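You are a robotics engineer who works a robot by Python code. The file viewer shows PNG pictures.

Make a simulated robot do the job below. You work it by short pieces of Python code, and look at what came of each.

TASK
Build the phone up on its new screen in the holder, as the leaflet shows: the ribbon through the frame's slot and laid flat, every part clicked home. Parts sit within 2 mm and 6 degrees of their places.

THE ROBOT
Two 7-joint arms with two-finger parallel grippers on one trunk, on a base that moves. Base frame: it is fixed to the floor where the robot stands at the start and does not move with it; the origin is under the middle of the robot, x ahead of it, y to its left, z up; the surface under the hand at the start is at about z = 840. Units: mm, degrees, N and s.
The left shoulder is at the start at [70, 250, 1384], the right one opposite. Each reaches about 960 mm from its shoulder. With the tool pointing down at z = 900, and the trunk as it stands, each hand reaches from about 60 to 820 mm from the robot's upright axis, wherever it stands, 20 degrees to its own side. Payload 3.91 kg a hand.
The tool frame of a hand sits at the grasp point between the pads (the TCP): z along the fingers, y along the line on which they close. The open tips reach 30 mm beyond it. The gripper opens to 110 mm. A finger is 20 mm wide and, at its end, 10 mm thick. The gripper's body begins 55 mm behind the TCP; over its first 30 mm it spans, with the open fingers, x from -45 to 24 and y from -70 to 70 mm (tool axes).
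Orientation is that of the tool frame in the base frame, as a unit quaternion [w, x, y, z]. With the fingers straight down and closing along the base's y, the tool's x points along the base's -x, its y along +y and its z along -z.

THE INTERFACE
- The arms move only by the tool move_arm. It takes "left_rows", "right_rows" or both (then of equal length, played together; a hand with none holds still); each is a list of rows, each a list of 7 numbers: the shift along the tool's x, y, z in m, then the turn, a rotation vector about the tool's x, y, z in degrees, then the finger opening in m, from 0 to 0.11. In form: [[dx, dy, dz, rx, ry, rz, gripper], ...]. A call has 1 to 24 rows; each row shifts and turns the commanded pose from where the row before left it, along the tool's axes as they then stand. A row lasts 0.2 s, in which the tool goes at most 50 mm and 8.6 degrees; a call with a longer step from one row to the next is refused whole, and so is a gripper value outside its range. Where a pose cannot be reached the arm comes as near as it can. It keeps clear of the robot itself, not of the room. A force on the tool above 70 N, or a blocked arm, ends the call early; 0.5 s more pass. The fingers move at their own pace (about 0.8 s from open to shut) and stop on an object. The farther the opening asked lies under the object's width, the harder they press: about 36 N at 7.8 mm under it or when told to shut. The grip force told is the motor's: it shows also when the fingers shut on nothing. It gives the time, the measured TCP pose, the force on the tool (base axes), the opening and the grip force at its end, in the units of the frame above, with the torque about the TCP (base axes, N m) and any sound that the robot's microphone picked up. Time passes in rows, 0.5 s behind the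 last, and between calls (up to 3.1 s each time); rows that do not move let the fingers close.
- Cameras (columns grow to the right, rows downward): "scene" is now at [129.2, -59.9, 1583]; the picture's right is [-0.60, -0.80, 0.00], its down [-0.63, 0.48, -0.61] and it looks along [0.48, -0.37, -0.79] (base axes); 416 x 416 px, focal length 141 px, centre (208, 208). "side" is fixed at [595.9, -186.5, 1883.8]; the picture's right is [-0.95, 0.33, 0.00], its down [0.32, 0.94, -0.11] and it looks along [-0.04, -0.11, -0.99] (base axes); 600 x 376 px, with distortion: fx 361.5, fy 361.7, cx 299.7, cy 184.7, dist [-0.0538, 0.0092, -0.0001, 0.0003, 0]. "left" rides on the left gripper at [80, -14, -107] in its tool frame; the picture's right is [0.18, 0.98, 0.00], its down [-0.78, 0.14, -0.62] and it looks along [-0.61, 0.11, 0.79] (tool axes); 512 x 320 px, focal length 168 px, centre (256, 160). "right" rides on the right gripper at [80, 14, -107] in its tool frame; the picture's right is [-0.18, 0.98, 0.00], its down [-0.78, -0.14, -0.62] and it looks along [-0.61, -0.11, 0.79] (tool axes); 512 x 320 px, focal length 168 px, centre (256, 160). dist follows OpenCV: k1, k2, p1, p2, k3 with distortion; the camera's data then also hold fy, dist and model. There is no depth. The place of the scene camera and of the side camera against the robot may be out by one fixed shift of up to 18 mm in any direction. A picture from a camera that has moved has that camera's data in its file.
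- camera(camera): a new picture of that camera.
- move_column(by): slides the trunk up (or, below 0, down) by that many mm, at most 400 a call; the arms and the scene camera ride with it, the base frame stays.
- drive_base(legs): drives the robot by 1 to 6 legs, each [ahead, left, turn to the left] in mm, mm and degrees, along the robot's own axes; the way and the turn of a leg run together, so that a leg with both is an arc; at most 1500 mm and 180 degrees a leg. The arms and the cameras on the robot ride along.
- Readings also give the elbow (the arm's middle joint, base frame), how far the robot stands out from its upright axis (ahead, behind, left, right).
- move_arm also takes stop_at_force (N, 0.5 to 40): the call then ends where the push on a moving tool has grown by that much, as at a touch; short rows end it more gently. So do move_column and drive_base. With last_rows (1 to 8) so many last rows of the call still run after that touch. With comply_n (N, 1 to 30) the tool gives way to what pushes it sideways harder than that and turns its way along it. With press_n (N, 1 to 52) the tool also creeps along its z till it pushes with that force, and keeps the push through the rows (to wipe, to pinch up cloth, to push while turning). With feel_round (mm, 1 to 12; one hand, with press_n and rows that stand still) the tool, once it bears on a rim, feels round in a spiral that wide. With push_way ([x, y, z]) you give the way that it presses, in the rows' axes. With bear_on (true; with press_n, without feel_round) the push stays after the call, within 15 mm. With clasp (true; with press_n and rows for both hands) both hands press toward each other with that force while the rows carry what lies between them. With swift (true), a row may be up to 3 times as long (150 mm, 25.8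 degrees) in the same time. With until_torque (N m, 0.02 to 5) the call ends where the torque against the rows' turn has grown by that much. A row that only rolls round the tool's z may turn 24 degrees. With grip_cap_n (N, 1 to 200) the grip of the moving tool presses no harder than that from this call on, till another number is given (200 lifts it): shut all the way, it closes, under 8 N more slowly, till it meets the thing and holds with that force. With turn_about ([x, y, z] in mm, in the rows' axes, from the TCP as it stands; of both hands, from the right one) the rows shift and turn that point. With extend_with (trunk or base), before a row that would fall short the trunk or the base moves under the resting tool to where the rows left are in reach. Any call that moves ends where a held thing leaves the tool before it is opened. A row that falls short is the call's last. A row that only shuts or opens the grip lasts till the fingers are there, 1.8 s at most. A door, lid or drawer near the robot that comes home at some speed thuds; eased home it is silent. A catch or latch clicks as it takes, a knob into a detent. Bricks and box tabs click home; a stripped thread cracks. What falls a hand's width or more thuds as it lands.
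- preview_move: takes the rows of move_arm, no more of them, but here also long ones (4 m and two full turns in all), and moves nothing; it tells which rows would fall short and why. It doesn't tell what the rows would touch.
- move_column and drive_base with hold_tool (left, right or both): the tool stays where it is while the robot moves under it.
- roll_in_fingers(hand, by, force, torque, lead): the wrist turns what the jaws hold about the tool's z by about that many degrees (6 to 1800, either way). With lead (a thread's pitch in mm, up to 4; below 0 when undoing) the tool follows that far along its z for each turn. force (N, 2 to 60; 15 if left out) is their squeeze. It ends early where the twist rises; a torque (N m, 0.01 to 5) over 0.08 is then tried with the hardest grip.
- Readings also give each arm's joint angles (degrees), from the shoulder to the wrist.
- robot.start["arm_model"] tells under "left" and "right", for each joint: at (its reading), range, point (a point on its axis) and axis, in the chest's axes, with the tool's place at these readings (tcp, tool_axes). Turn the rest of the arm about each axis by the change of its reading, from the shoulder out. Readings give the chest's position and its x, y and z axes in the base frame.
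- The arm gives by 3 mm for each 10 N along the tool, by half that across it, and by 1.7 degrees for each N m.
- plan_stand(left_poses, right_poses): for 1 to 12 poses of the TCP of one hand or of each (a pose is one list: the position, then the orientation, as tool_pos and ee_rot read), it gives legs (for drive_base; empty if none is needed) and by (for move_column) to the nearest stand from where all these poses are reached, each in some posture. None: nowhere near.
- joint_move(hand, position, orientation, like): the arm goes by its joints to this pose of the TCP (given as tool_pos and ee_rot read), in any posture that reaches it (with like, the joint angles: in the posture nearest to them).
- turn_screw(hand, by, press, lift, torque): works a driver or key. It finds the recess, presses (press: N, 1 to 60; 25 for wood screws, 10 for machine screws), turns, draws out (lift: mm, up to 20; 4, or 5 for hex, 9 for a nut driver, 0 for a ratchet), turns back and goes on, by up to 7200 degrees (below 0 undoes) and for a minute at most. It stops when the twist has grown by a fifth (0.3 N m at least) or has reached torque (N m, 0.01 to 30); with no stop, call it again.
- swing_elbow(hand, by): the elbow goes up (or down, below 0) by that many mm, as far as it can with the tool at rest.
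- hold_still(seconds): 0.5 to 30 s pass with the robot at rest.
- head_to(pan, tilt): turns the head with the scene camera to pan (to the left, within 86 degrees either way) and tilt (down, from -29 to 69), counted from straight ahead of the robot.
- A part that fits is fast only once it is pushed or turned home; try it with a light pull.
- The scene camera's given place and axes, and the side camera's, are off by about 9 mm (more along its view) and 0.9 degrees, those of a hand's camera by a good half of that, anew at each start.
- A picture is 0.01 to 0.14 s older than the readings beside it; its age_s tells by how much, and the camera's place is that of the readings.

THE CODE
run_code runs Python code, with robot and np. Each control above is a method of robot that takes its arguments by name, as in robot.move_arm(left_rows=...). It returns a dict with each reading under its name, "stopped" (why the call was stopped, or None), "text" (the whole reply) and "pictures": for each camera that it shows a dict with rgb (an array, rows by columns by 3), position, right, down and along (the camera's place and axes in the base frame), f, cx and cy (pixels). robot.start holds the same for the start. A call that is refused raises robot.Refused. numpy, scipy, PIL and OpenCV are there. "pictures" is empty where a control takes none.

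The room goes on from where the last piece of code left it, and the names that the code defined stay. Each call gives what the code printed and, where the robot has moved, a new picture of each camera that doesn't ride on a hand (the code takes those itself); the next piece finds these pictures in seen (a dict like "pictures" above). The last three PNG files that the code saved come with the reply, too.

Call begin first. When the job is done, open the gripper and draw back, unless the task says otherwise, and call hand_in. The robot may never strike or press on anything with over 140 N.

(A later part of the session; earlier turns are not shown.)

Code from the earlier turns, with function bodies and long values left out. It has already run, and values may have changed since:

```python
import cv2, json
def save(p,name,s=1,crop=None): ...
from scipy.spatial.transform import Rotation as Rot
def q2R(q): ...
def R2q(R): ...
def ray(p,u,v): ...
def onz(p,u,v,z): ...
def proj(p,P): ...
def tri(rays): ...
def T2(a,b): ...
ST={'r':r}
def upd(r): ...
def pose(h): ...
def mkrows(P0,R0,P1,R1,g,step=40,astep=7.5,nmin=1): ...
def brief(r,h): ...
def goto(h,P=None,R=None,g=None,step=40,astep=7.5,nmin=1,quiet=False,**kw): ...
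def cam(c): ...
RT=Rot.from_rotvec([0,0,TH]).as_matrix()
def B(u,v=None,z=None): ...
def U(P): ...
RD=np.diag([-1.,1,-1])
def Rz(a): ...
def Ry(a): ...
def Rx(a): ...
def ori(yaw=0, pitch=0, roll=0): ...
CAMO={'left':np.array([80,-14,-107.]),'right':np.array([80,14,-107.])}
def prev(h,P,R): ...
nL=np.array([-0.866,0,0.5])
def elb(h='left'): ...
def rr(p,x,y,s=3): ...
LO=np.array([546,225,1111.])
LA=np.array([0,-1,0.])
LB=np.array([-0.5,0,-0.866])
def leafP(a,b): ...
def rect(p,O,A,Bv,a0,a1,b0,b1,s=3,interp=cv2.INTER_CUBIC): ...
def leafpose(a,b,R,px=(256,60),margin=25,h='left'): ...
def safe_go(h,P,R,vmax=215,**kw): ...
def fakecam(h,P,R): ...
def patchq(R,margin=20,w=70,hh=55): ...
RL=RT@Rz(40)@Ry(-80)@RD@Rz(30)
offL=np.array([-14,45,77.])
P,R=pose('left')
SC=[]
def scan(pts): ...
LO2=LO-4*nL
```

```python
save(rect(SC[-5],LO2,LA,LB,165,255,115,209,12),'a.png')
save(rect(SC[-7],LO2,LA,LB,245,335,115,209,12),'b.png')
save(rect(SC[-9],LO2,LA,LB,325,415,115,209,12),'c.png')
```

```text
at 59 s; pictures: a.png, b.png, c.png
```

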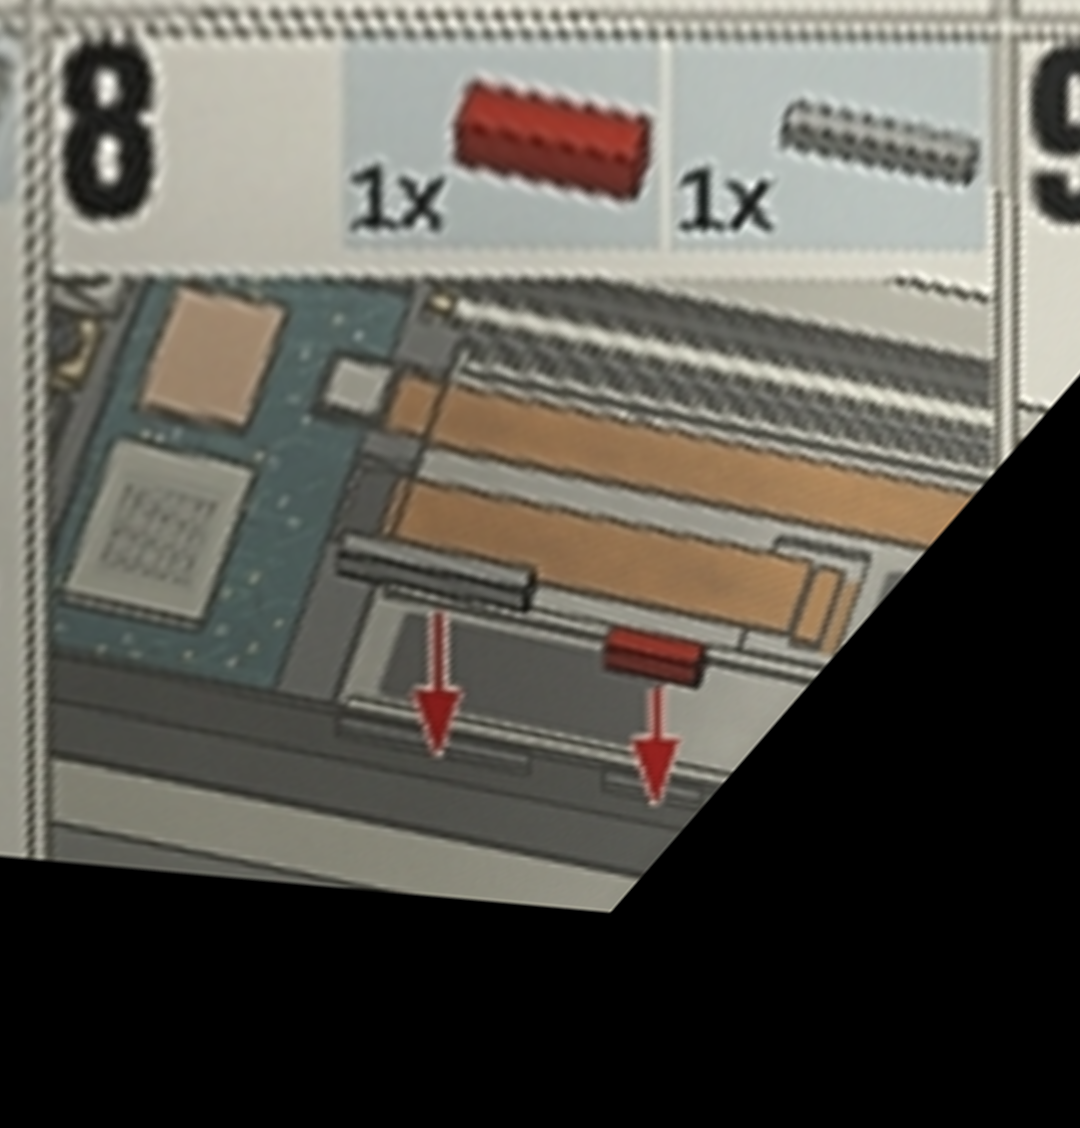

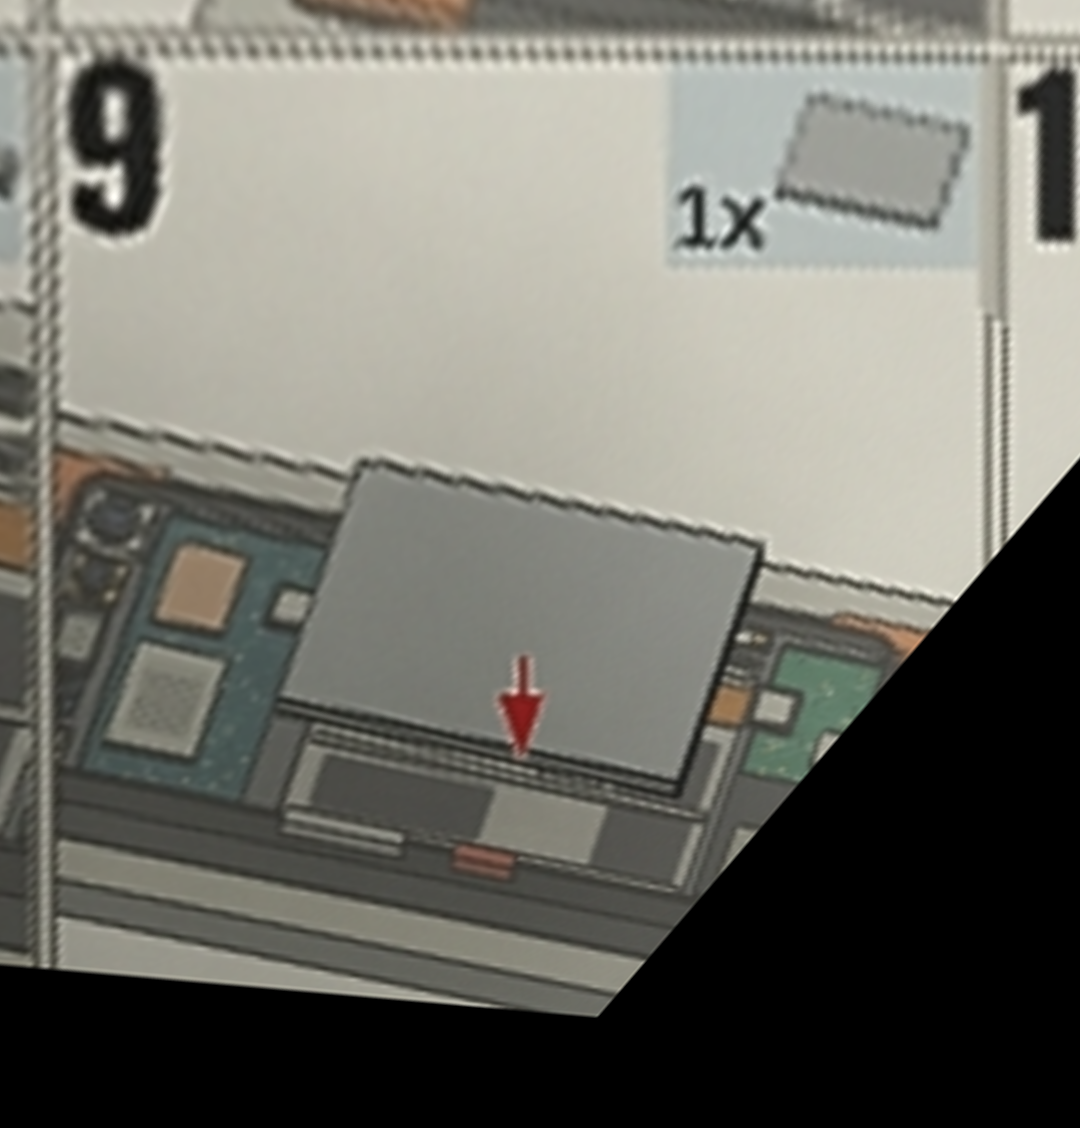

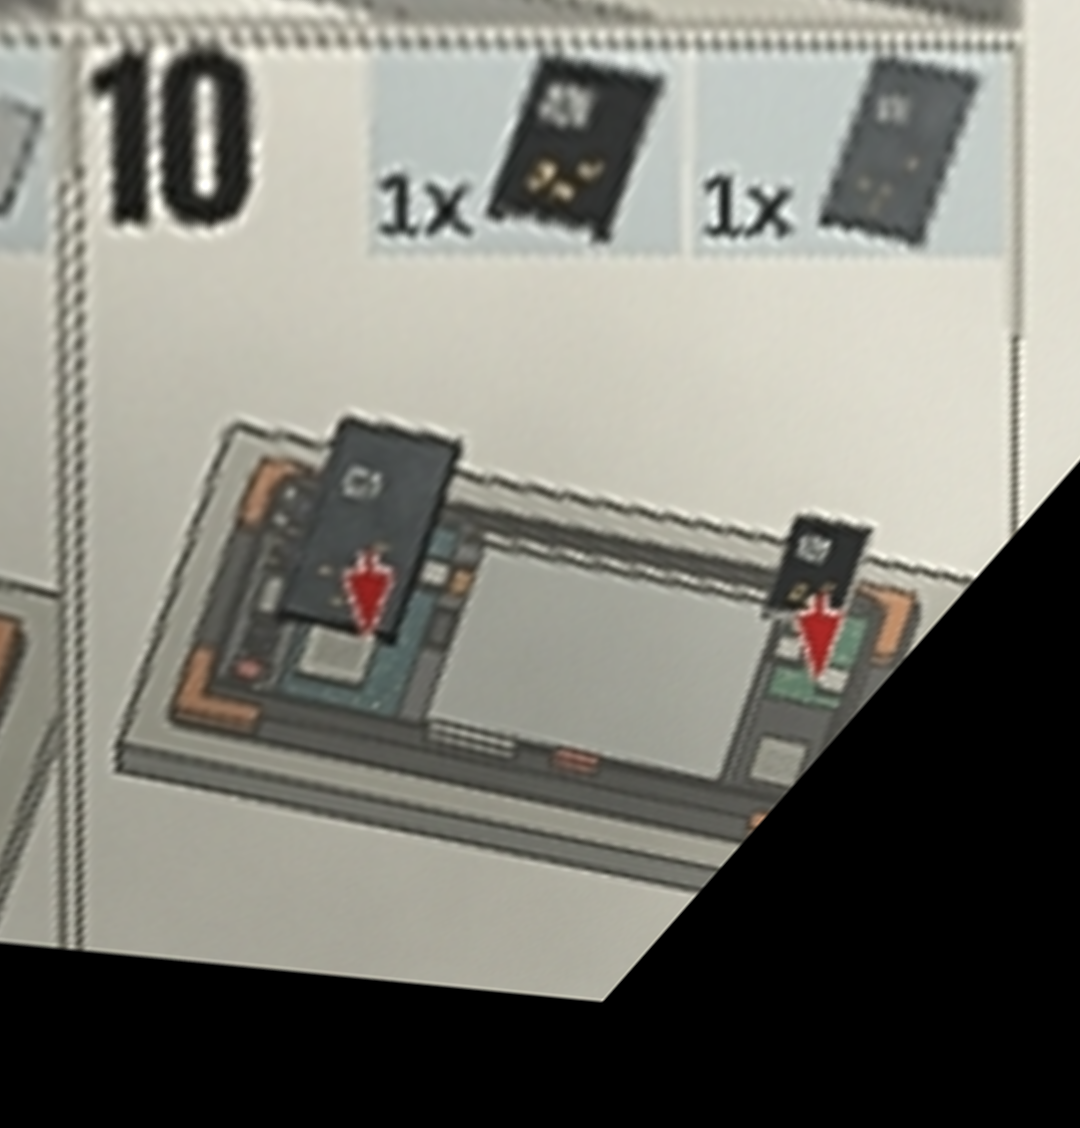

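```python
a=rect(SC[-2],LO2,LA,LB,40,95,145,200,14); b=rect(SC[-4],LO2,LA,LB,120,175,145,200,14)
save(np.hstack([a,b]),'c.png')
scan([(45,205),(45,245),(120,245),(190,245),(260,245),(330,245),(385,245),(385,170)])
save(rect(SC[-7],LO2,LA,LB,5,95,200,300,10),'a.png')
a=rect(SC[-5],LO2,LA,LB,88,250,200,300,4); b=rect(SC[-2],LO2,LA,LB,250,412,200,300,4)
c=rect(SC[-1],LO2,LA,LB,330,411,145,195,8); d=rect(SC[2],LO2,LA,LB,90,171,55,105,8)
save(np.vstack([np.hstack([a,b]),np.hstack([c,d])]),'b.png')
```

```text
at [ 430.14  225.87 1010.9 ] err 1.2 0.3 elbow [ -74.13  181.02 1007.  ]
at [409.94 224.57 975.6 ] err 0.7 0.3 elbow [ -98.43  177.13 1002.  ]
at [412.42 148.65 977.3 ] err 3.5 0.6 elbow [-84.65 137.37 977.3 ]
at [408.84  79.03 974.4 ] err 1.8 0.5 elbow [-76.07  94.93 957.3 ]
at [408.82   9.46 977.1 ] err 1.5 0.3 elbow [-64.47  53.75 945.8 ]
at [411.49 -59.81 973.7 ] err 2.9 0.2 elbow [-49.21   5.93 935.5 ]
at [ 407.71 -116.25  976.9 ] err 2.4 0.2 elbow [-35.83 -28.91 933.2 ]
at [ 446.7  -114.82 1040.1 ] err 0.8 0.5 elbow [  6.43 -41.83 944.8 ]
at 70 s; pictures: scene, side, c.png, a.png, b.png
```

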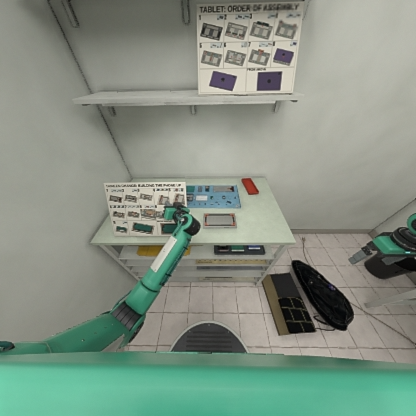

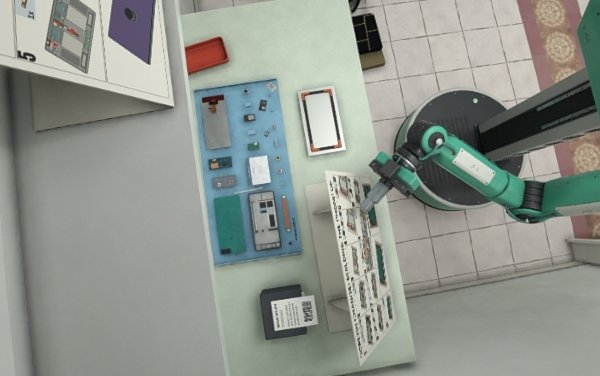

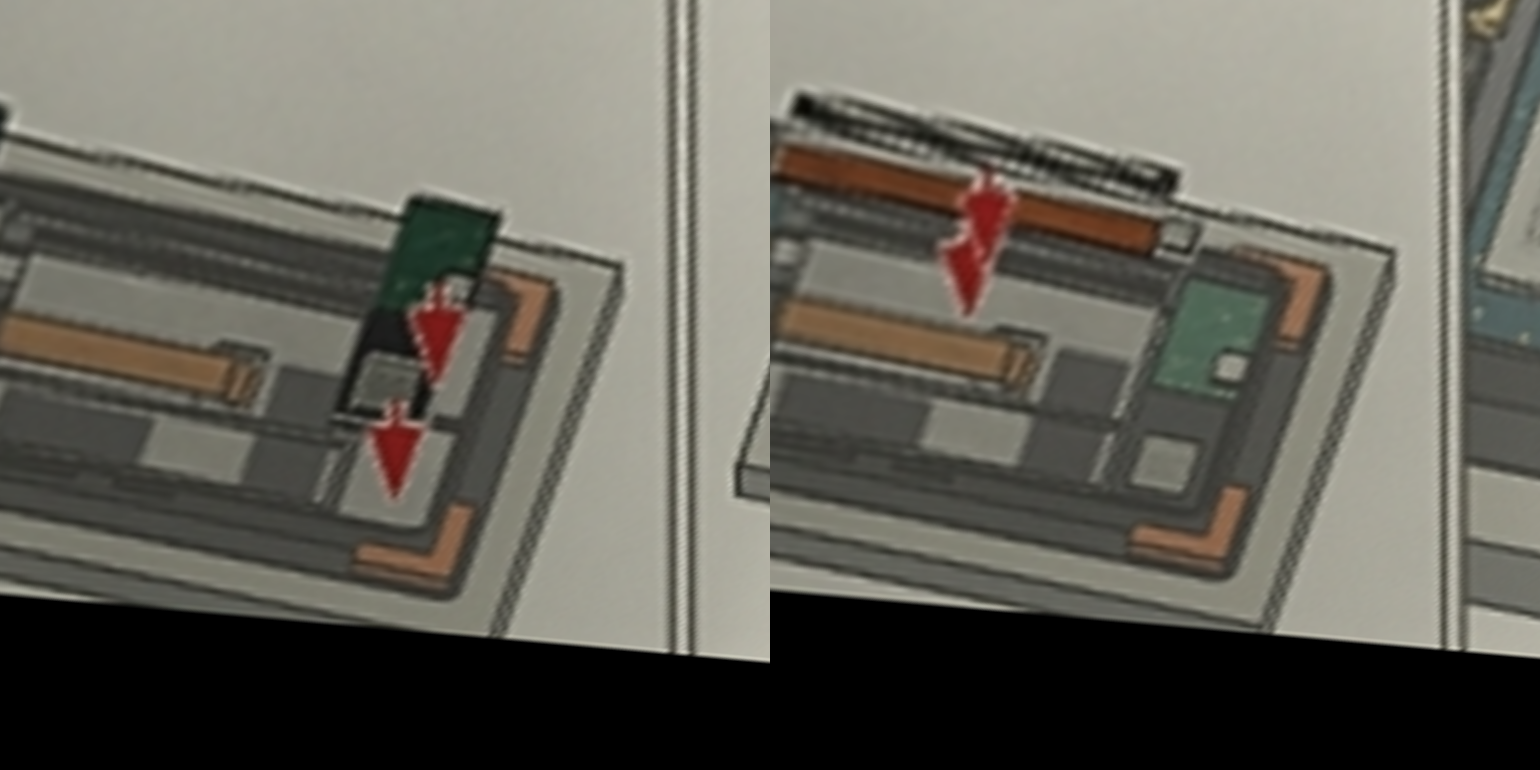

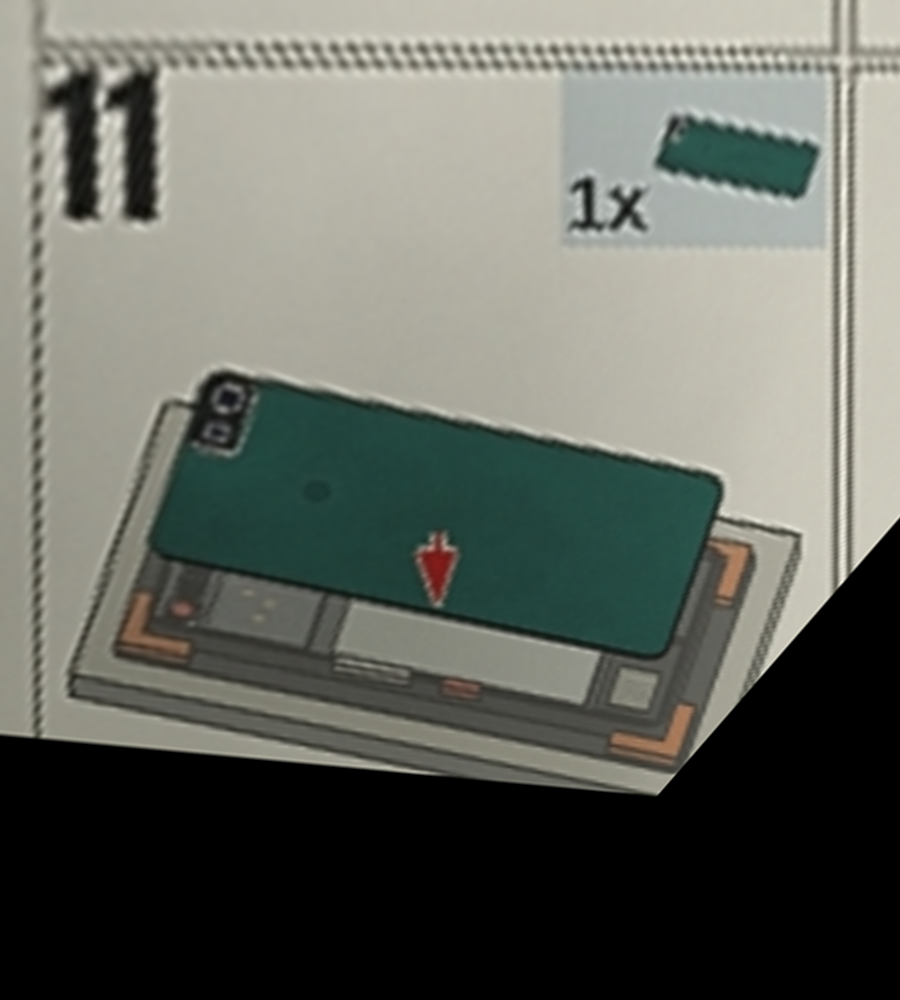

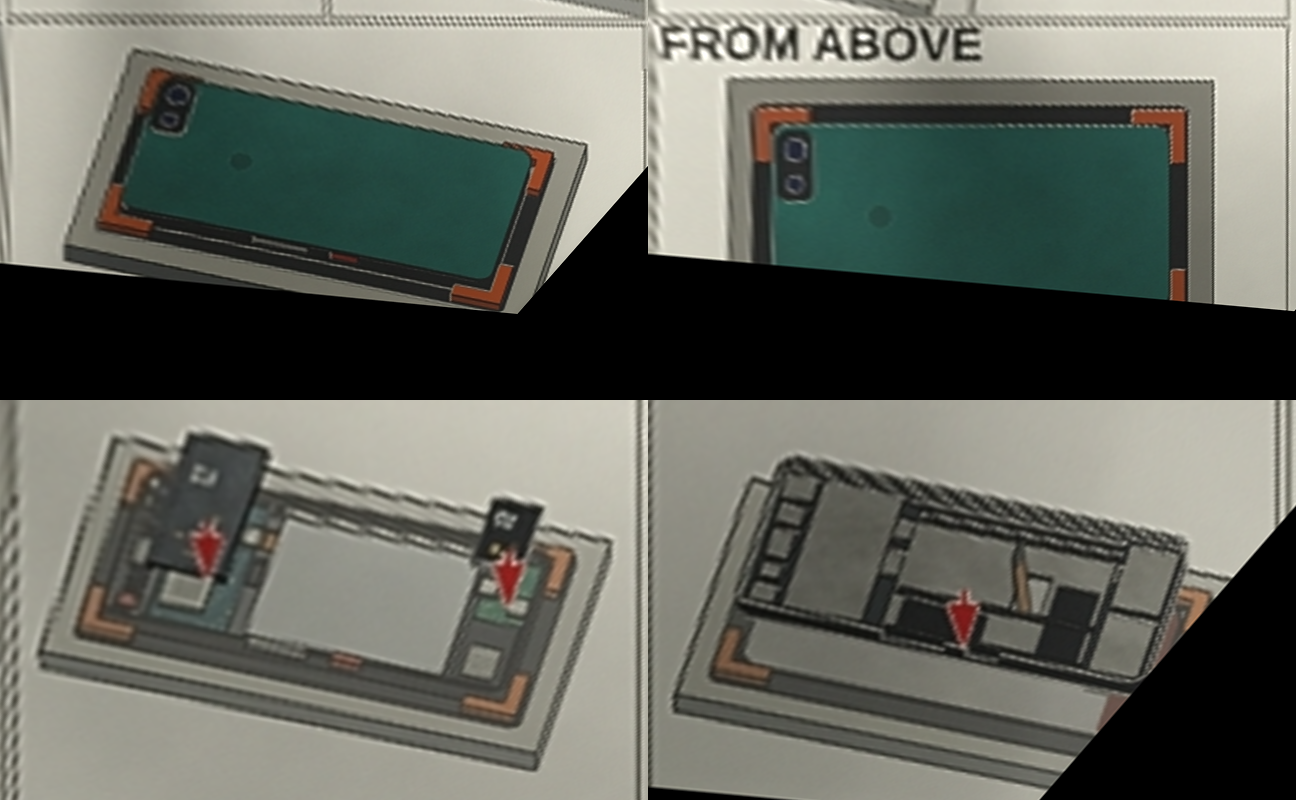

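```python
P,R=pose('left')
safe_go('left',P+B(-60,-60,40),R)
safe_go('left',B(350,-330,1080),ori(0,30))
p=cam('scene');save(p,'a.png',5,(90,150,370,380))
for n,(u,v,z) in dict(tl=(91,244,840),tr=(296,242,840),box1=(275,336,50),box2=(262,283,50),leg=(258,289,0),legl=(146,290,0)).items(): print(n,U(onz(p,u,v,z)))
```

```text
at [ 387.74 -173.65 1080.5 ] err 1.6 0.2 elbow [ -7.56 -81.03 940.1 ]
at [ 350.42 -330.07 1079.1 ] err 1.0 0.1 elbow [  67.55 -138.41  983.4 ]
tl [369.37 341.62 840.  ]
tr [ 383.1  -801.22  840.  ]
box1 [  29.22 -830.27   50.  ]
box2 [ 410.56 -831.14   50.  ]
leg [ 371.59 -795.14    0.  ]
legl [361.08 296.99   0.  ]
at 77 s; pictures: scene, side, a.png
```

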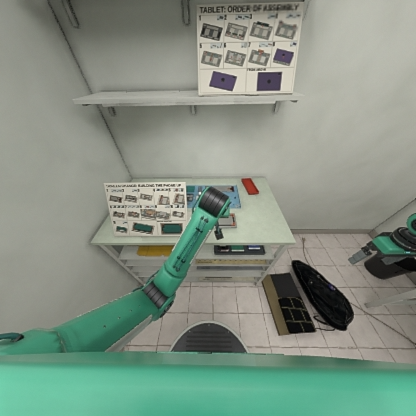

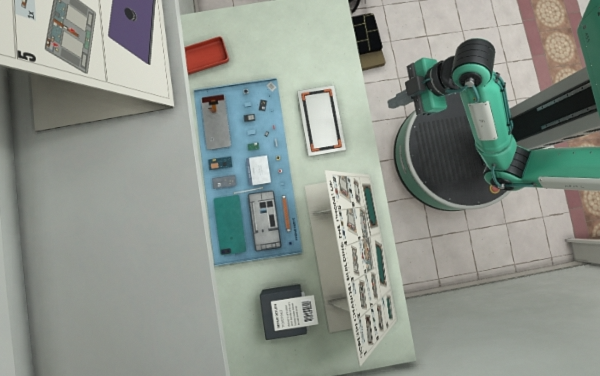

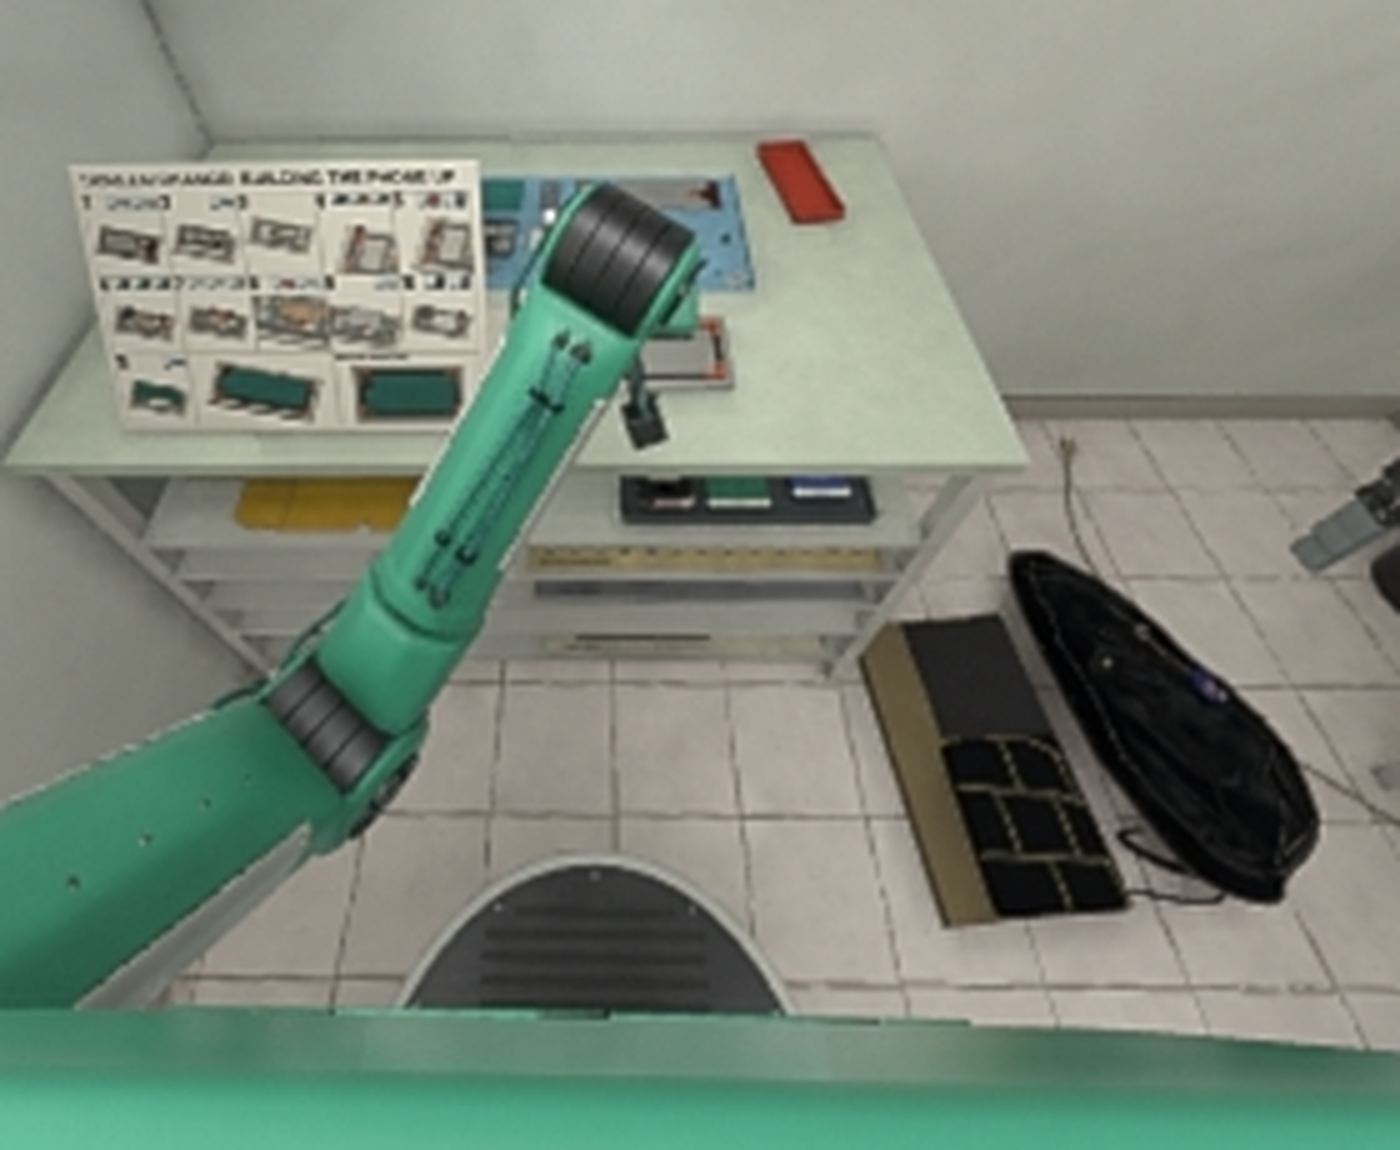

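```python
def basepos():
    x,y,hd=ST['r']['robot x, y, heading']; return U([x,y,0])[:2],hd
def driveto(u,v,**kw):
    x,y,hd=ST['r']['robot x, y, heading']
    d=Rz(hd).T@(B(u,v,0)-[x,y,0])
    r=upd(robot.drive_base(legs=[[float(d[0]),float(d[1]),0]],**kw)); print('base',basepos(),r['stopped']); return r
driveto(25,-460)
r=goto('left',g=110)
safe_go('left',B(600,-380,1000),ori(0,0))
pl=cam('left');save(np.rot90(pl['rgb'],2).copy(),'a.png',3)
```

```text
base (array([  19.41, -458.13]), -10.4) None
left pos [470.8, -577.6, 1080.7] F [-0.6, 0.0, -0.4] T [-0.02, 0.0, 0.0] w 110.1 gf 0.1 stop None
at [ 599.93 -379.63 1000.3 ] err 0.5 0.5 elbow [ 427.27  -47.84 1174.  ]
at 84 s; pictures: scene, side, a.png
```

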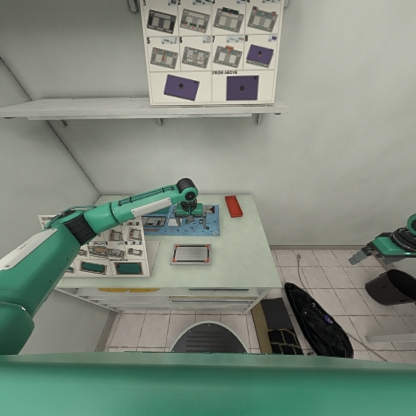

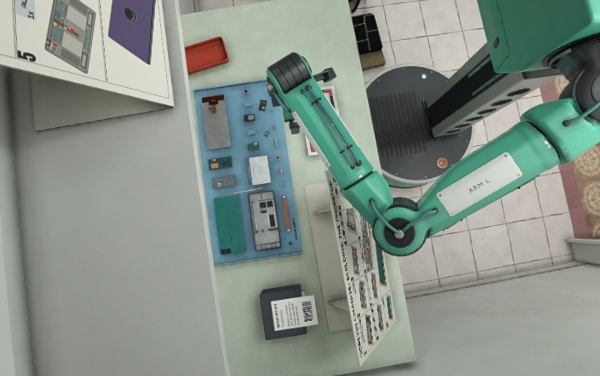

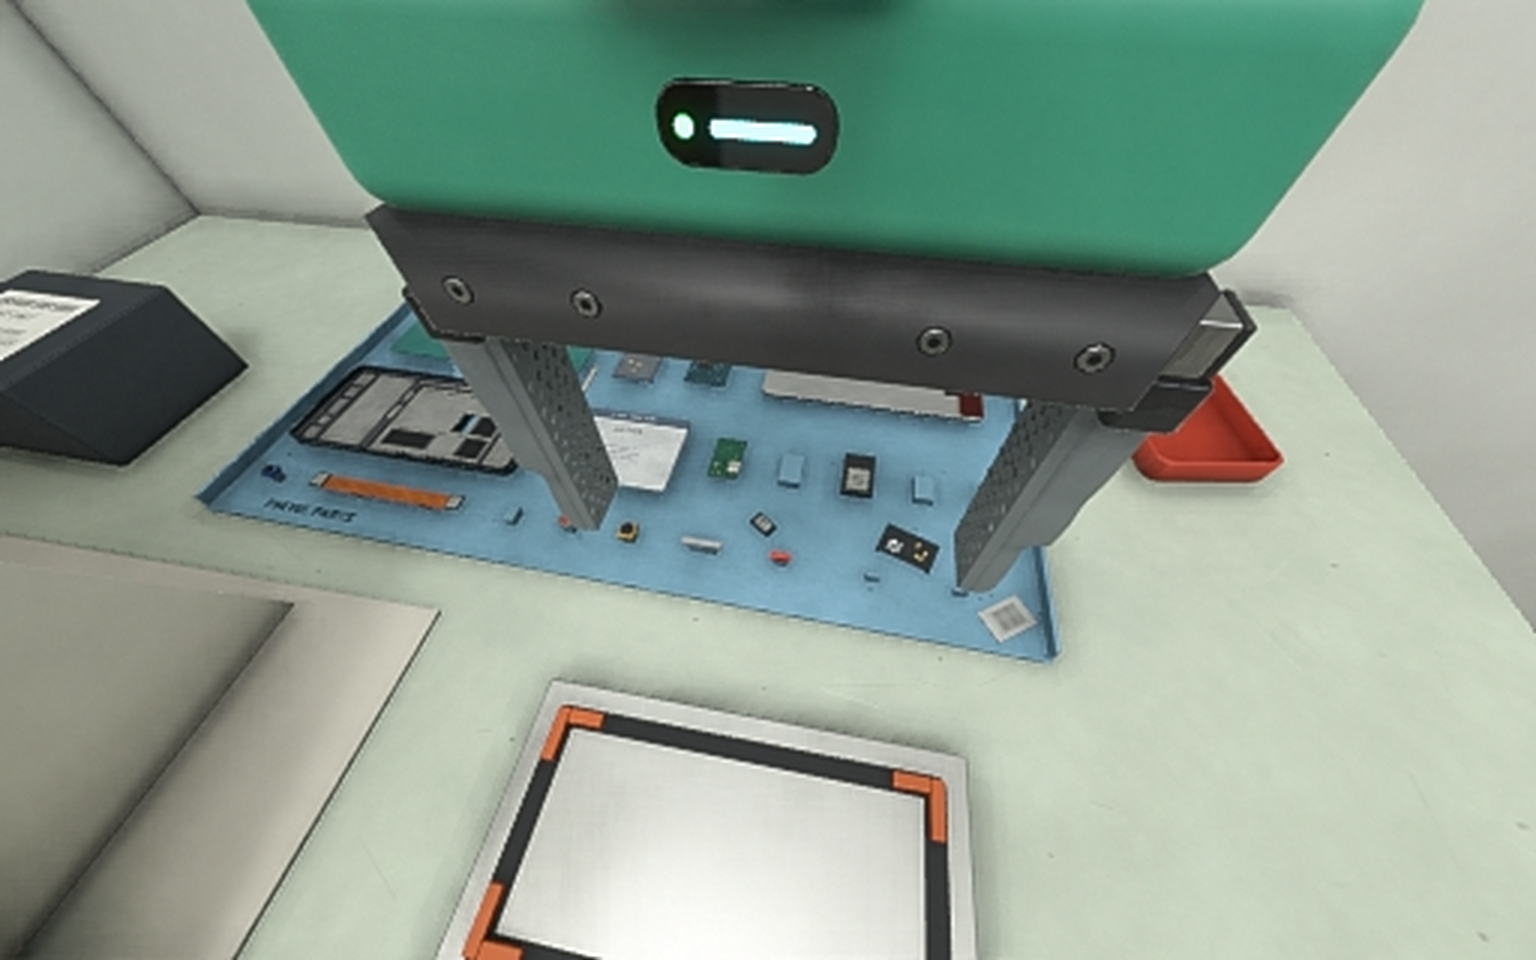

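```python
LPTS=np.array([leafP(a,b) for a in np.arange(0,416,15) for b in np.arange(0,308,15)]+[[546-(1111-z)*0.577+t*((587-393)*(1111-z)/266),v,z] for v in(-95,140) for z in np.arange(845,1111,20) for t in (0.3,0.6,1)])
def segd(A,Bp,Q):
    d=Bp-A;t=np.clip((Q-A)@d/(d@d),0,1);return np.linalg.norm(Q-(A+t[:,None]*d),axis=1).min()
def clear(h):
    r=ST['r'];P,R=pose(h);e=U(r[h+'_elbow']);w=U(P-190*R[:,2])
    sh=U(np.array(r['chest position'])+np.array(r['chest axes']).T@[66,250 if h=='left' else -250,0])
    c=U(P+R@CAMO[h])
    return dict(fore=segd(e,w,LPTS)-55,upper=segd(sh,e,LPTS)-65,hand=segd(w,U(P-70*R[:,2]),LPTS)-85,cam=segd(c,c+[0,0,.1],LPTS)-35,wall=355-65-e[1],table=(e[2]-65-840 if e[0]>280 else 999))
def sgo(h,P,R=None,g=None,seg=60,minc=15,quiet=False,**kw):
    P0,R0=pose(h); P=np.array(P,float); R=R0 if R is None else R
    n=int(np.ceil(max(np.linalg.norm(P-P0)/seg,np.degrees(Rot.from_matrix(R0.T@R).magnitude())/(seg/3),1)))
    dv=Rot.from_matrix(R0.T@R).as_rotvec(); c0=min(clear(h).values())
    for i in range(1,n+1):
        r=goto(h,P0+(P-P0)*i/n,R0@Rot.from_rotvec(dv*i/n).as_matrix(),g=g,quiet=True,**kw)
        if r['stopped']: print(r['text']); raise Exception('stopped')
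        c=clear(h); c1=min(c.values())
        if c1<minc and c1<c0-1: raise Exception('clearance %s'%c)
        c0=c1
    P1,R1=pose(h)
    if not quiet: print(h,'at',U(P1),'err',np.linalg.norm(P1-P).round(1),np.degrees(Rot.from_matrix(R1.T@R).magnitude()).round(1),'elbow',U(r[h+'_elbow']),'clr',round(c1),min(c,key=c.get))
    return r
print(clear('left'))
sgo('left',B(480,-370,1040),ori(0,10),seg=40)
sgo('left',B(330,-200,1100),ori(-20,10))
print(ST['r']['left_joint angles'])
```

```text
{'fore': np.float64(28.236344155798363), 'upper': np.float64(69.43703999803748), 'hand': np.float64(122.68783053957503), 'cam': np.float64(180.68135528637973), 'wall': np.float64(337.8368427672685), 'table': np.float64(269.0)}
left at [ 478.84 -371.05 1039.8 ] err 1.6 0.3 elbow [ 402.19   -6.31 1172.2 ] clr 90 upper
left at [ 392.31 -267.49 1074.  ] err 95.5 8.2 elbow [ 314.45  103.23 1213.8 ] clr 96 hand
[63.2, 54.3, -75.2, 143.9, 65.5, -95.3, 73.4]
at 91 s; pictures: scene, side
```

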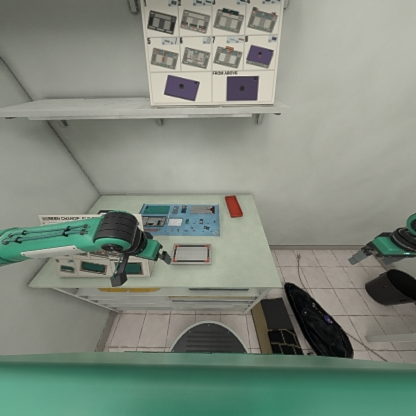

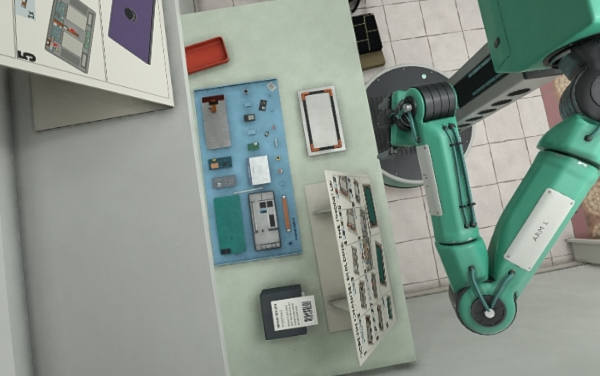

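```python
r=upd(robot.move_arm(left_rows=[[0,0,0,0,0,0,0.11]]));print(r['text'])
sgo('left',B(380,-300,1000),ori(0,0),seg=40)
sgo('left',B(290,-290,940),ori(0,0),seg=40)
print(ST['r']['left_joint angles'])
```

```text
time_s: 91.7
left_tool_pos: [335.6, -334.4, 1073.9]
left_ee_rot: [0.084, 0.193, 0.978, -0.016]
left_ft_force: [0.0, -0.7, 0.2]
left_mean force: [-0.09, -0.01, -0.39]
left_wrist_torque: [0.03, 0.01, -0.01]
left_gripper_width: 110.1
left_grasp_force: 0.1
left_joint angles: [63.1, 54.3, -75.2, 144.0, 65.3, -95.2, 73.5]
left_elbow: [326.0, 46.1, 1217.7]
right_tool_pos: [206.0, -1094.6, 1042.9]
right_ee_rot: [-0.001, 0.09, 0.996, 0.001]
right_ft_force: [-0.7, -0.4, -0.1]
right_mean force: [-0.14, 0.04, -0.12]
right_wrist_torque: [0.03, -0.03, 0.01]
right_gripper_width: 110.2
right_grasp_force: 0.0
right_joint angles: [-19.9, 59.5, 30.0, 113.1, 65.6, -106.8, 6.3]
right_elbow: [-148.0, -1050.3, 1133.6]
left joints allow a turn about the tool's z of: [250.0, -110.0]
trunk travel left (down, up): [-758.0, 182.0]
robot x, y, heading: [-64.5, -454.0, -10.4]
stands out: [424.0, 290.0, 637.0, 674.0]
chest position: [-59.2, -457.2, 1323.7]
chest axes: [[0.9839, -0.1785, -0.0022], [0.1785, 0.9839, 0.0008], [0.002, -0.0012, 1.0]]
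head pan, tilt: [-0.1, 45.0]
stops so far: 1
left at [ 379.92 -300.5  1000.1 ] err 0.5 0.2 elbow [ 330.01   67.57 1159.5 ] clr 87 hand
left at [ 289.74 -289.14  939.8 ] err 0.9 0.3 elbow [ 284.15   80.73 1128.5 ] clr 118 hand
[44.7, 49.3, -89.0, 142.5, 45.7, -92.5, 91.6]
at 96 s; pictures: scene, side
```

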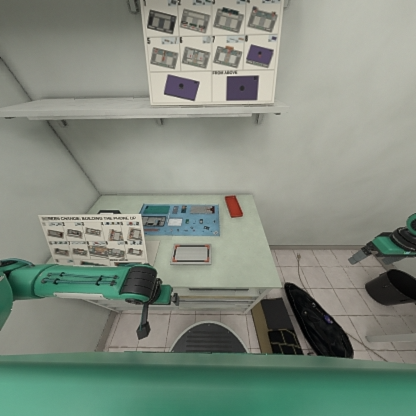

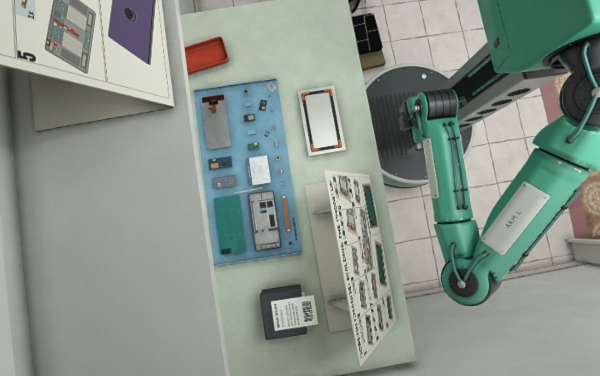

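```python
sgo('left',B(250,-260,850),ori(0,0),seg=40)
sgo('left',B(220,-200,720),ori(0,0),seg=40)
sgo('left',B(200,-180,600),ori(0,0),seg=40)
print(ST['r']['left_joint angles'],ST['r']['stands out'])
sgo('right',B(560,-750,1040),ori(0,0),seg=100)
sgo('right',B(600,-400,1000),ori(0,0),seg=100)
print(ST['r']['right_joint angles'])
pr=cam('right');save(np.rot90(pr['rgb'],2).copy(),'a.png',3)
```

```text
left at [ 252.93 -261.18  849.9 ] err 3.2 0.1 elbow [ 233.44  101.34 1113.4 ] clr 93 hand
left at [ 218.57 -200.32  718.6 ] err 2.0 0.2 elbow [ 195.78  110.83 1111.2 ] clr 93 hand
left at [ 201.73 -179.75  599.8 ] err 1.8 0.7 elbow [ 185.52   77.3  1057.5 ] clr 118 hand
[21.0, 48.2, -103.0, 96.1, 15.6, -46.2, 88.2] [424.0, 290.0, 614.0, 674.0]
right at [ 559.71 -750.87 1040.3 ] err 1.0 0.2 elbow [  301.38 -1006.02  1151.6 ] clr 247 table
right at [ 600.04 -400.56  999.8 ] err 0.6 0.2 elbow [ 444.81 -734.54 1131.1 ] clr 142 hand
[60.3, 6.3, -69.3, 82.8, 57.7, -101.1, 68.0]
at 115 s; pictures: scene, side, a.png
```

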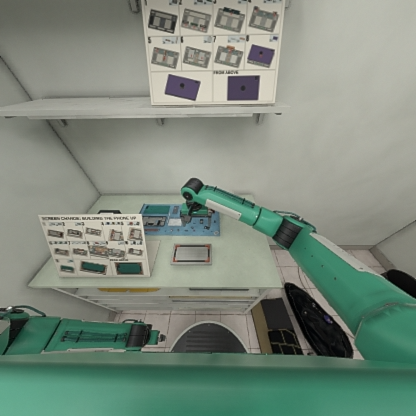

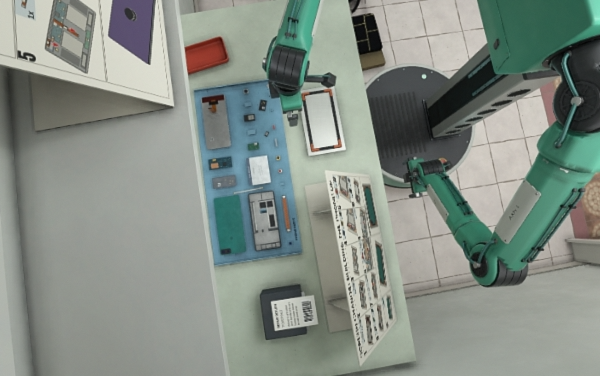

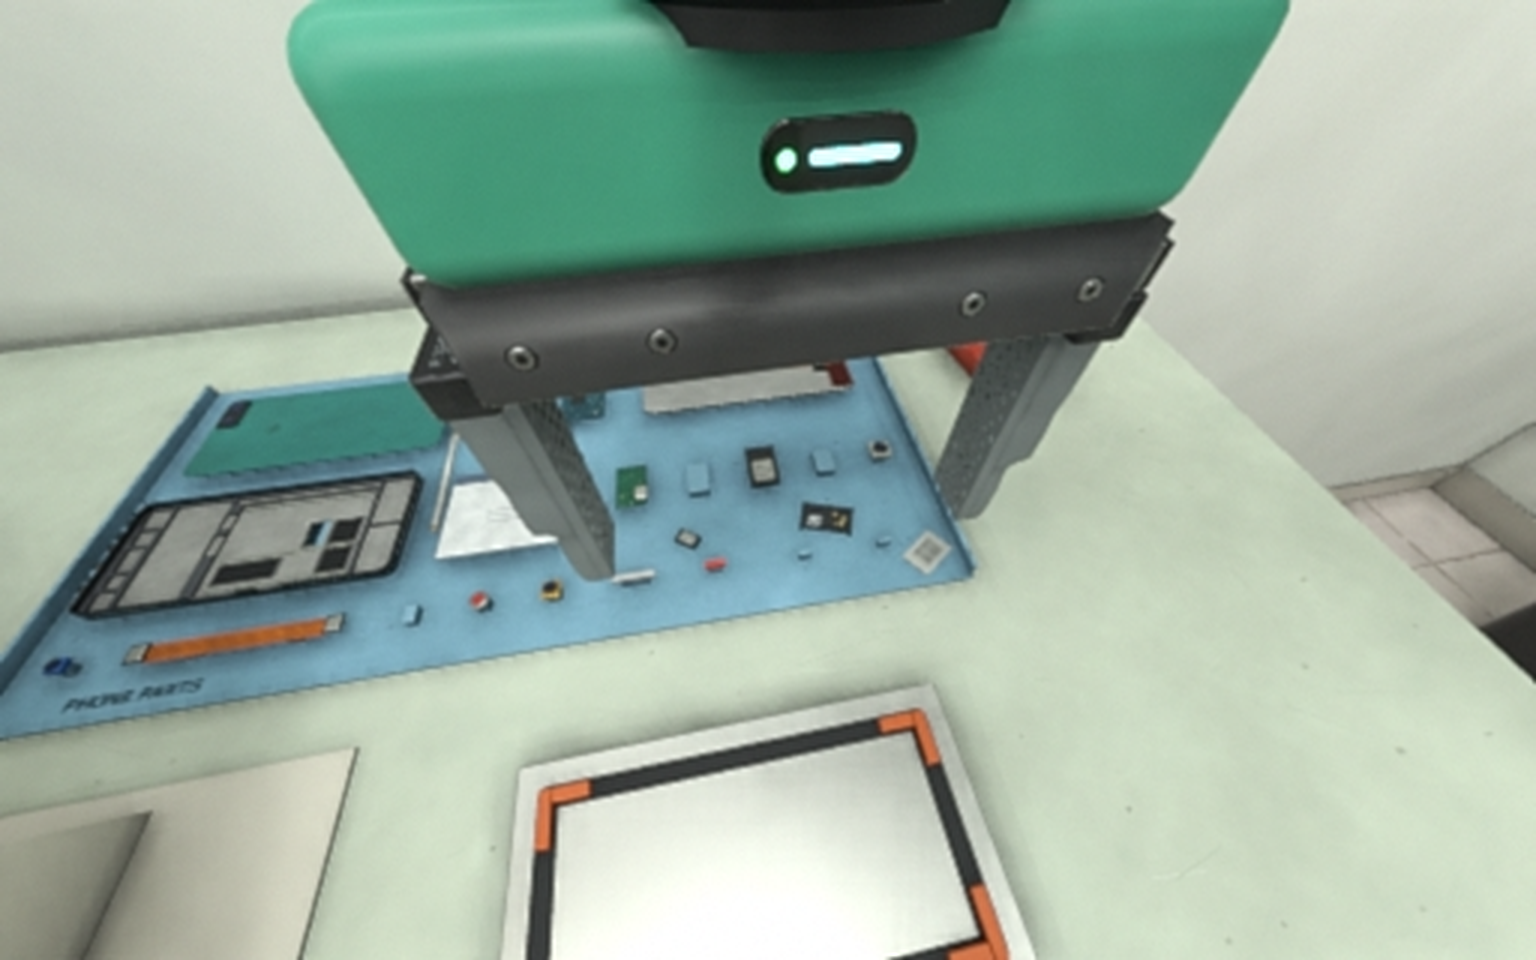

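```python
rec=[]
for i in range(10):
    d=[0.002,0,0] if i<5 else [0,0.002,0]
    r=upd(robot.move_arm(right_rows=[[*d,0,0,0,0.11]]))
    p=cam('right');P,R=pose('right')
    Rc=np.c_[p['right'],p['down'],p['along']]
    print(U(P),U(p['position']),R.T@(p['position']-P),np.degrees(Rot.from_matrix(R.T@Rc).as_rotvec()),np.degrees(Rot.from_matrix(Rc@np.c_[pr['right'],pr['down'],pr['along']].T).as_rotvec()))
    rec.append(p)
for i in range(3):
    r=upd(robot.hold_still(seconds=1));p=cam('right');print(r['right_tool_pos'],r['right_ee_rot'],p['position'],p['along'].tolist())
```

```text
[ 598.62 -401.64 1000.3 ] [ 517.99 -385.86 1107.1 ] [  80.57   15.43 -106.89] [-27.64 -33.01  96.14] [0.08 0.09 0.04]
[ 595.   -399.15  999.9 ] [ 514.97 -384.9  1106.8 ] [  79.98   13.91 -106.99] [-27.74 -33.06  96.18] [ 0.1  -0.01 -0.01]
[ 593.73 -400.51 1000.4 ] [ 513.87 -385.   1106.9 ] [  79.81   15.16 -106.59] [-27.76 -33.01  96.19] [ 0.14 -0.01  0.  ]
[ 591.29 -399.43 1000.1 ] [ 513.47 -385.08 1107.9 ] [  77.77   14.01 -107.88] [-27.68 -33.08  96.22] [ 0.07  0.02 -0.05]
[ 591.   -400.61  999.9 ] [ 510.11 -384.48 1106.3 ] [  80.84   15.79 -106.49] [-27.68 -33.09  96.16] [ 0.04  0.02 -0.01]
[ 589.21 -398.09 1000.4 ] [ 510.99 -381.57 1106.7 ] [  78.13   16.34 -106.39] [-27.6  -33.16  96.21] [-0.02  0.04  0.04]
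[ 591.11 -396.82  999.3 ] [ 510.96 -381.37 1106.5 ] [  80.07   15.27 -107.29] [-27.72 -33.07  96.19] [ 0.09 -0.    0.1 ]
[ 588.   -393.74  999.2 ] [ 510.   -377.89 1106.8 ] [  77.94   15.5  -107.69] [-27.71 -33.06  96.17] [ 0.08  0.01 -0.  ]
[ 588.98 -392.44 1000.1 ] [ 510.08 -376.65 1106.5 ] [  78.84   15.44 -106.49] [-27.71 -33.08  96.23] [ 0.09 -0.   -0.06]
[ 589.13 -388.34 1000.1 ] [ 509.89 -374.55 1105.9 ] [  79.19   13.45 -105.88] [-27.68 -33.03  96.19] [ 0.1   0.04 -0.01]
[508.4, -489.2, 1000.2] [0.0, 0.091, 0.996, -0.002] [ 433.  -461.3 1106. ] [0.5758, -0.2195, -0.7876]
[508.4, -489.2, 1000.2] [0.0, 0.091, 0.996, -0.002] [ 433.  -461.3 1106. ] [0.5758, -0.2195, -0.7876]
[508.4, -489.2, 1000.2] [0.0, 0.091, 0.996, -0.002] [ 433.  -461.3 1106. ] [0.5758, -0.2195, -0.7876]
at 123 s; pictures: scene, side
```

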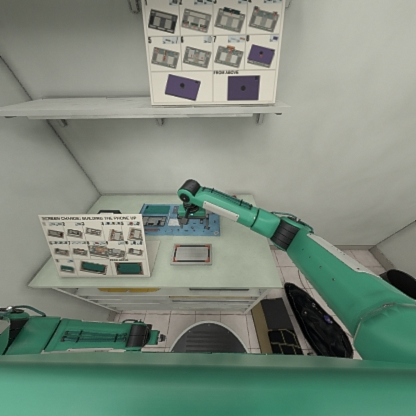

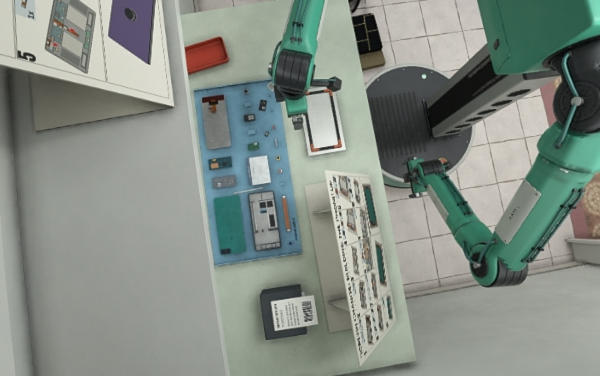

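```python
from scipy.optimize import least_squares
g0=cv2.cvtColor(pr['rgb'],cv2.COLOR_RGB2GRAY)
m=np.zeros_like(g0);m[5:150,195:505]=255;m[110:,280:340]=0;m[135:,:205]=0
pts=cv2.goodFeaturesToTrack(g0,80,0.02,6,mask=m).reshape(-1,2)
W=np.array([onz(pr,u+.5,v+.5,848) for u,v in pts])
for p in rec:
    g1=cv2.cvtColor(p['rgb'],cv2.COLOR_RGB2GRAY)
    init=(proj(p,W)-.5).astype(np.float32)
    q,st,er=cv2.calcOpticalFlowPyrLK(g0,g1,pts,init.copy(),winSize=(11,11),maxLevel=1,flags=cv2.OPTFLOW_USE_INITIAL_FLOW)
    ok=st.ravel()>0
    def f(x):
        c=dict(pr);c['position']=pr['position']+B(x);return (proj(c,W[ok])-.5-q[ok]).ravel()
    s=least_squares(f,np.zeros(3),loss='soft_l1',f_scale=.1);print(s.x,np.median(abs(s.fun)).round(3),ok.sum())
```

```text
[-1.77  0.85  0.33] 0.111 79
[-3.85  0.95  0.55] 0.381 77
[-5.76  0.81  0.54] 0.135 79
[-7.61  0.73  0.34] 0.172 79
[-9.56  0.52  0.34] 0.183 79
[-9.72  3.08  0.19] 0.271 78
[-9.68  5.21  0.19] 0.308 76
[-10.13   7.08   0.15] 0.12 79
[-10.46   8.99   0.05] 0.231 79
[-10.31  11.18  -0.08] 0.297 78
at 123 s; pictures: none, as the robot has not moved
```

```python
AM=robot.start['arm_model']
def fk(h,q):
    m=AM[h];Rr=np.eye(3);t=np.zeros(3);pts=[]
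    for i in range(7):
        pt=Rr@np.array(m['point'][i])+t;ax=Rr@np.array(m['axis'][i]);ax/=np.linalg.norm(ax);pts.append(pt)
        Q=Rot.from_rotvec(ax*np.radians(q[i]-m['at'][i])).as_matrix()
        Rr=Q@Rr;t=Q@(t-pt)+pt
    return np.array(pts),Rr@np.array(m['tcp'])+t,Rr@np.array(m['tool_axes']).T
def chest():
    r=ST['r'];return np.array(r['chest position']),np.array(r['chest axes']).T
cp,cR=chest()
pts,t,Rr=fk('left',ST['r']['left_joint angles']);print(pts,t,cp+cR@t,ST['r']['left_tool_pos'])
for q in ([-25,12,0,70,0,-45,0],[-25,12,-20,70,0,-45,0],[-35,12,0,90,0,-55,0]):
    pts,t,Rr=fk('left',q);print(q,pts[3],pts[5],t,'\n',Rr)
```

```text
[[  65.9   177.5     0.1 ]
 [  65.94  253.1    -0.01]
 [  94.61  342.4   -74.96]
 [ 162.39  537.77 -264.81]
 [ 169.99  464.78 -359.9 ]
 [ 175.93  281.35 -532.01]
 [ 175.88  280.94 -587.01]] [ 175.97  279.97 -722.01] [ 164.   -211.12  600.4 ] [165.4, -213.5, 600.2]
[-25, 12, 0, 70, 0, -45, 0] [ -80.27  335.41 -363.78] [ 169.45  365.08 -635.97] [ 171.66  400.45 -822.64] 
 [[-1.    0.09  0.01]
 [ 0.09  0.98  0.19]
 [ 0.01  0.19 -0.98]]
[-25, 12, -20, 70, 0, -45, 0] [ -81.96  328.74 -364.54] [ 138.95  244.32 -649.86] [ 134.36  252.79 -839.62] 
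 [[-0.92  0.39 -0.02]
 [ 0.39  0.92  0.04]
 [ 0.04  0.03 -1.  ]]
[-35, 12, 0, 90, 0, -55, 0] [-141.18  335.48 -332.87] [ 151.44  339.18 -560.22] [ 154.01  371.09 -747.51] 
 [[-0.99  0.12  0.01]
 [ 0.12  0.98  0.17]
 [ 0.01  0.17 -0.99]]
at 123 s; pictures: none, as the robot has not moved
```

```python
q=[-28,12,-15,76,0,-48,0]
pts,t,Rr=fk('left',q)
u_,s_,vt=np.linalg.svd(cR@Rr);Rg=u_@vt
r=upd(robot.joint_move(hand='left',position=[float(x) for x in cp+cR@t],orientation=R2q(Rg),like=q));print(r['text'])
```

```text
time_s: 127.1
left_tool_pos: [128.3, -210.0, 505.3]
left_ee_rot: [-0.008, 0.249, 0.968, 0.031]
left_ft_force: [0.3, -0.1, 0.2]
left_wrist_torque: [0.01, 0.01, -0.02]
left_gripper_width: 110.1
left_grasp_force: 0.1
left_joint angles: [-28.0, 12.4, -15.3, 76.0, 0.4, -47.6, 0.4]
left_elbow: [-97.7, -112.9, 967.7]
right_tool_pos: [508.3, -489.4, 1000.2]
right_ee_rot: [0.0, 0.091, 0.996, -0.002]
right_ft_force: [0.1, 0.8, -0.3]
right_wrist_torque: [0.0, 0.04, 0.01]
right_gripper_width: 110.2
right_grasp_force: 0.0
right_joint angles: [59.9, 5.2, -69.6, 83.3, 57.3, -101.6, 69.4]
right_elbow: [307.1, -793.9, 1127.0]
trunk travel left (down, up): [-758.0, 182.0]
robot x, y, heading: [-64.5, -454.0, -10.4]
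stands out: [617.0, 290.0, 402.0, 342.0]
chest position: [-58.6, -455.4, 1323.8]
chest axes: [[0.9839, -0.1785, -0.0022], [0.1785, 0.9839, -0.0008], [0.0024, 0.0004, 1.0]]
head pan, tilt: [-0.1, 45.0]
stops so far: 1
at 127 s; pictures: scene, side
```

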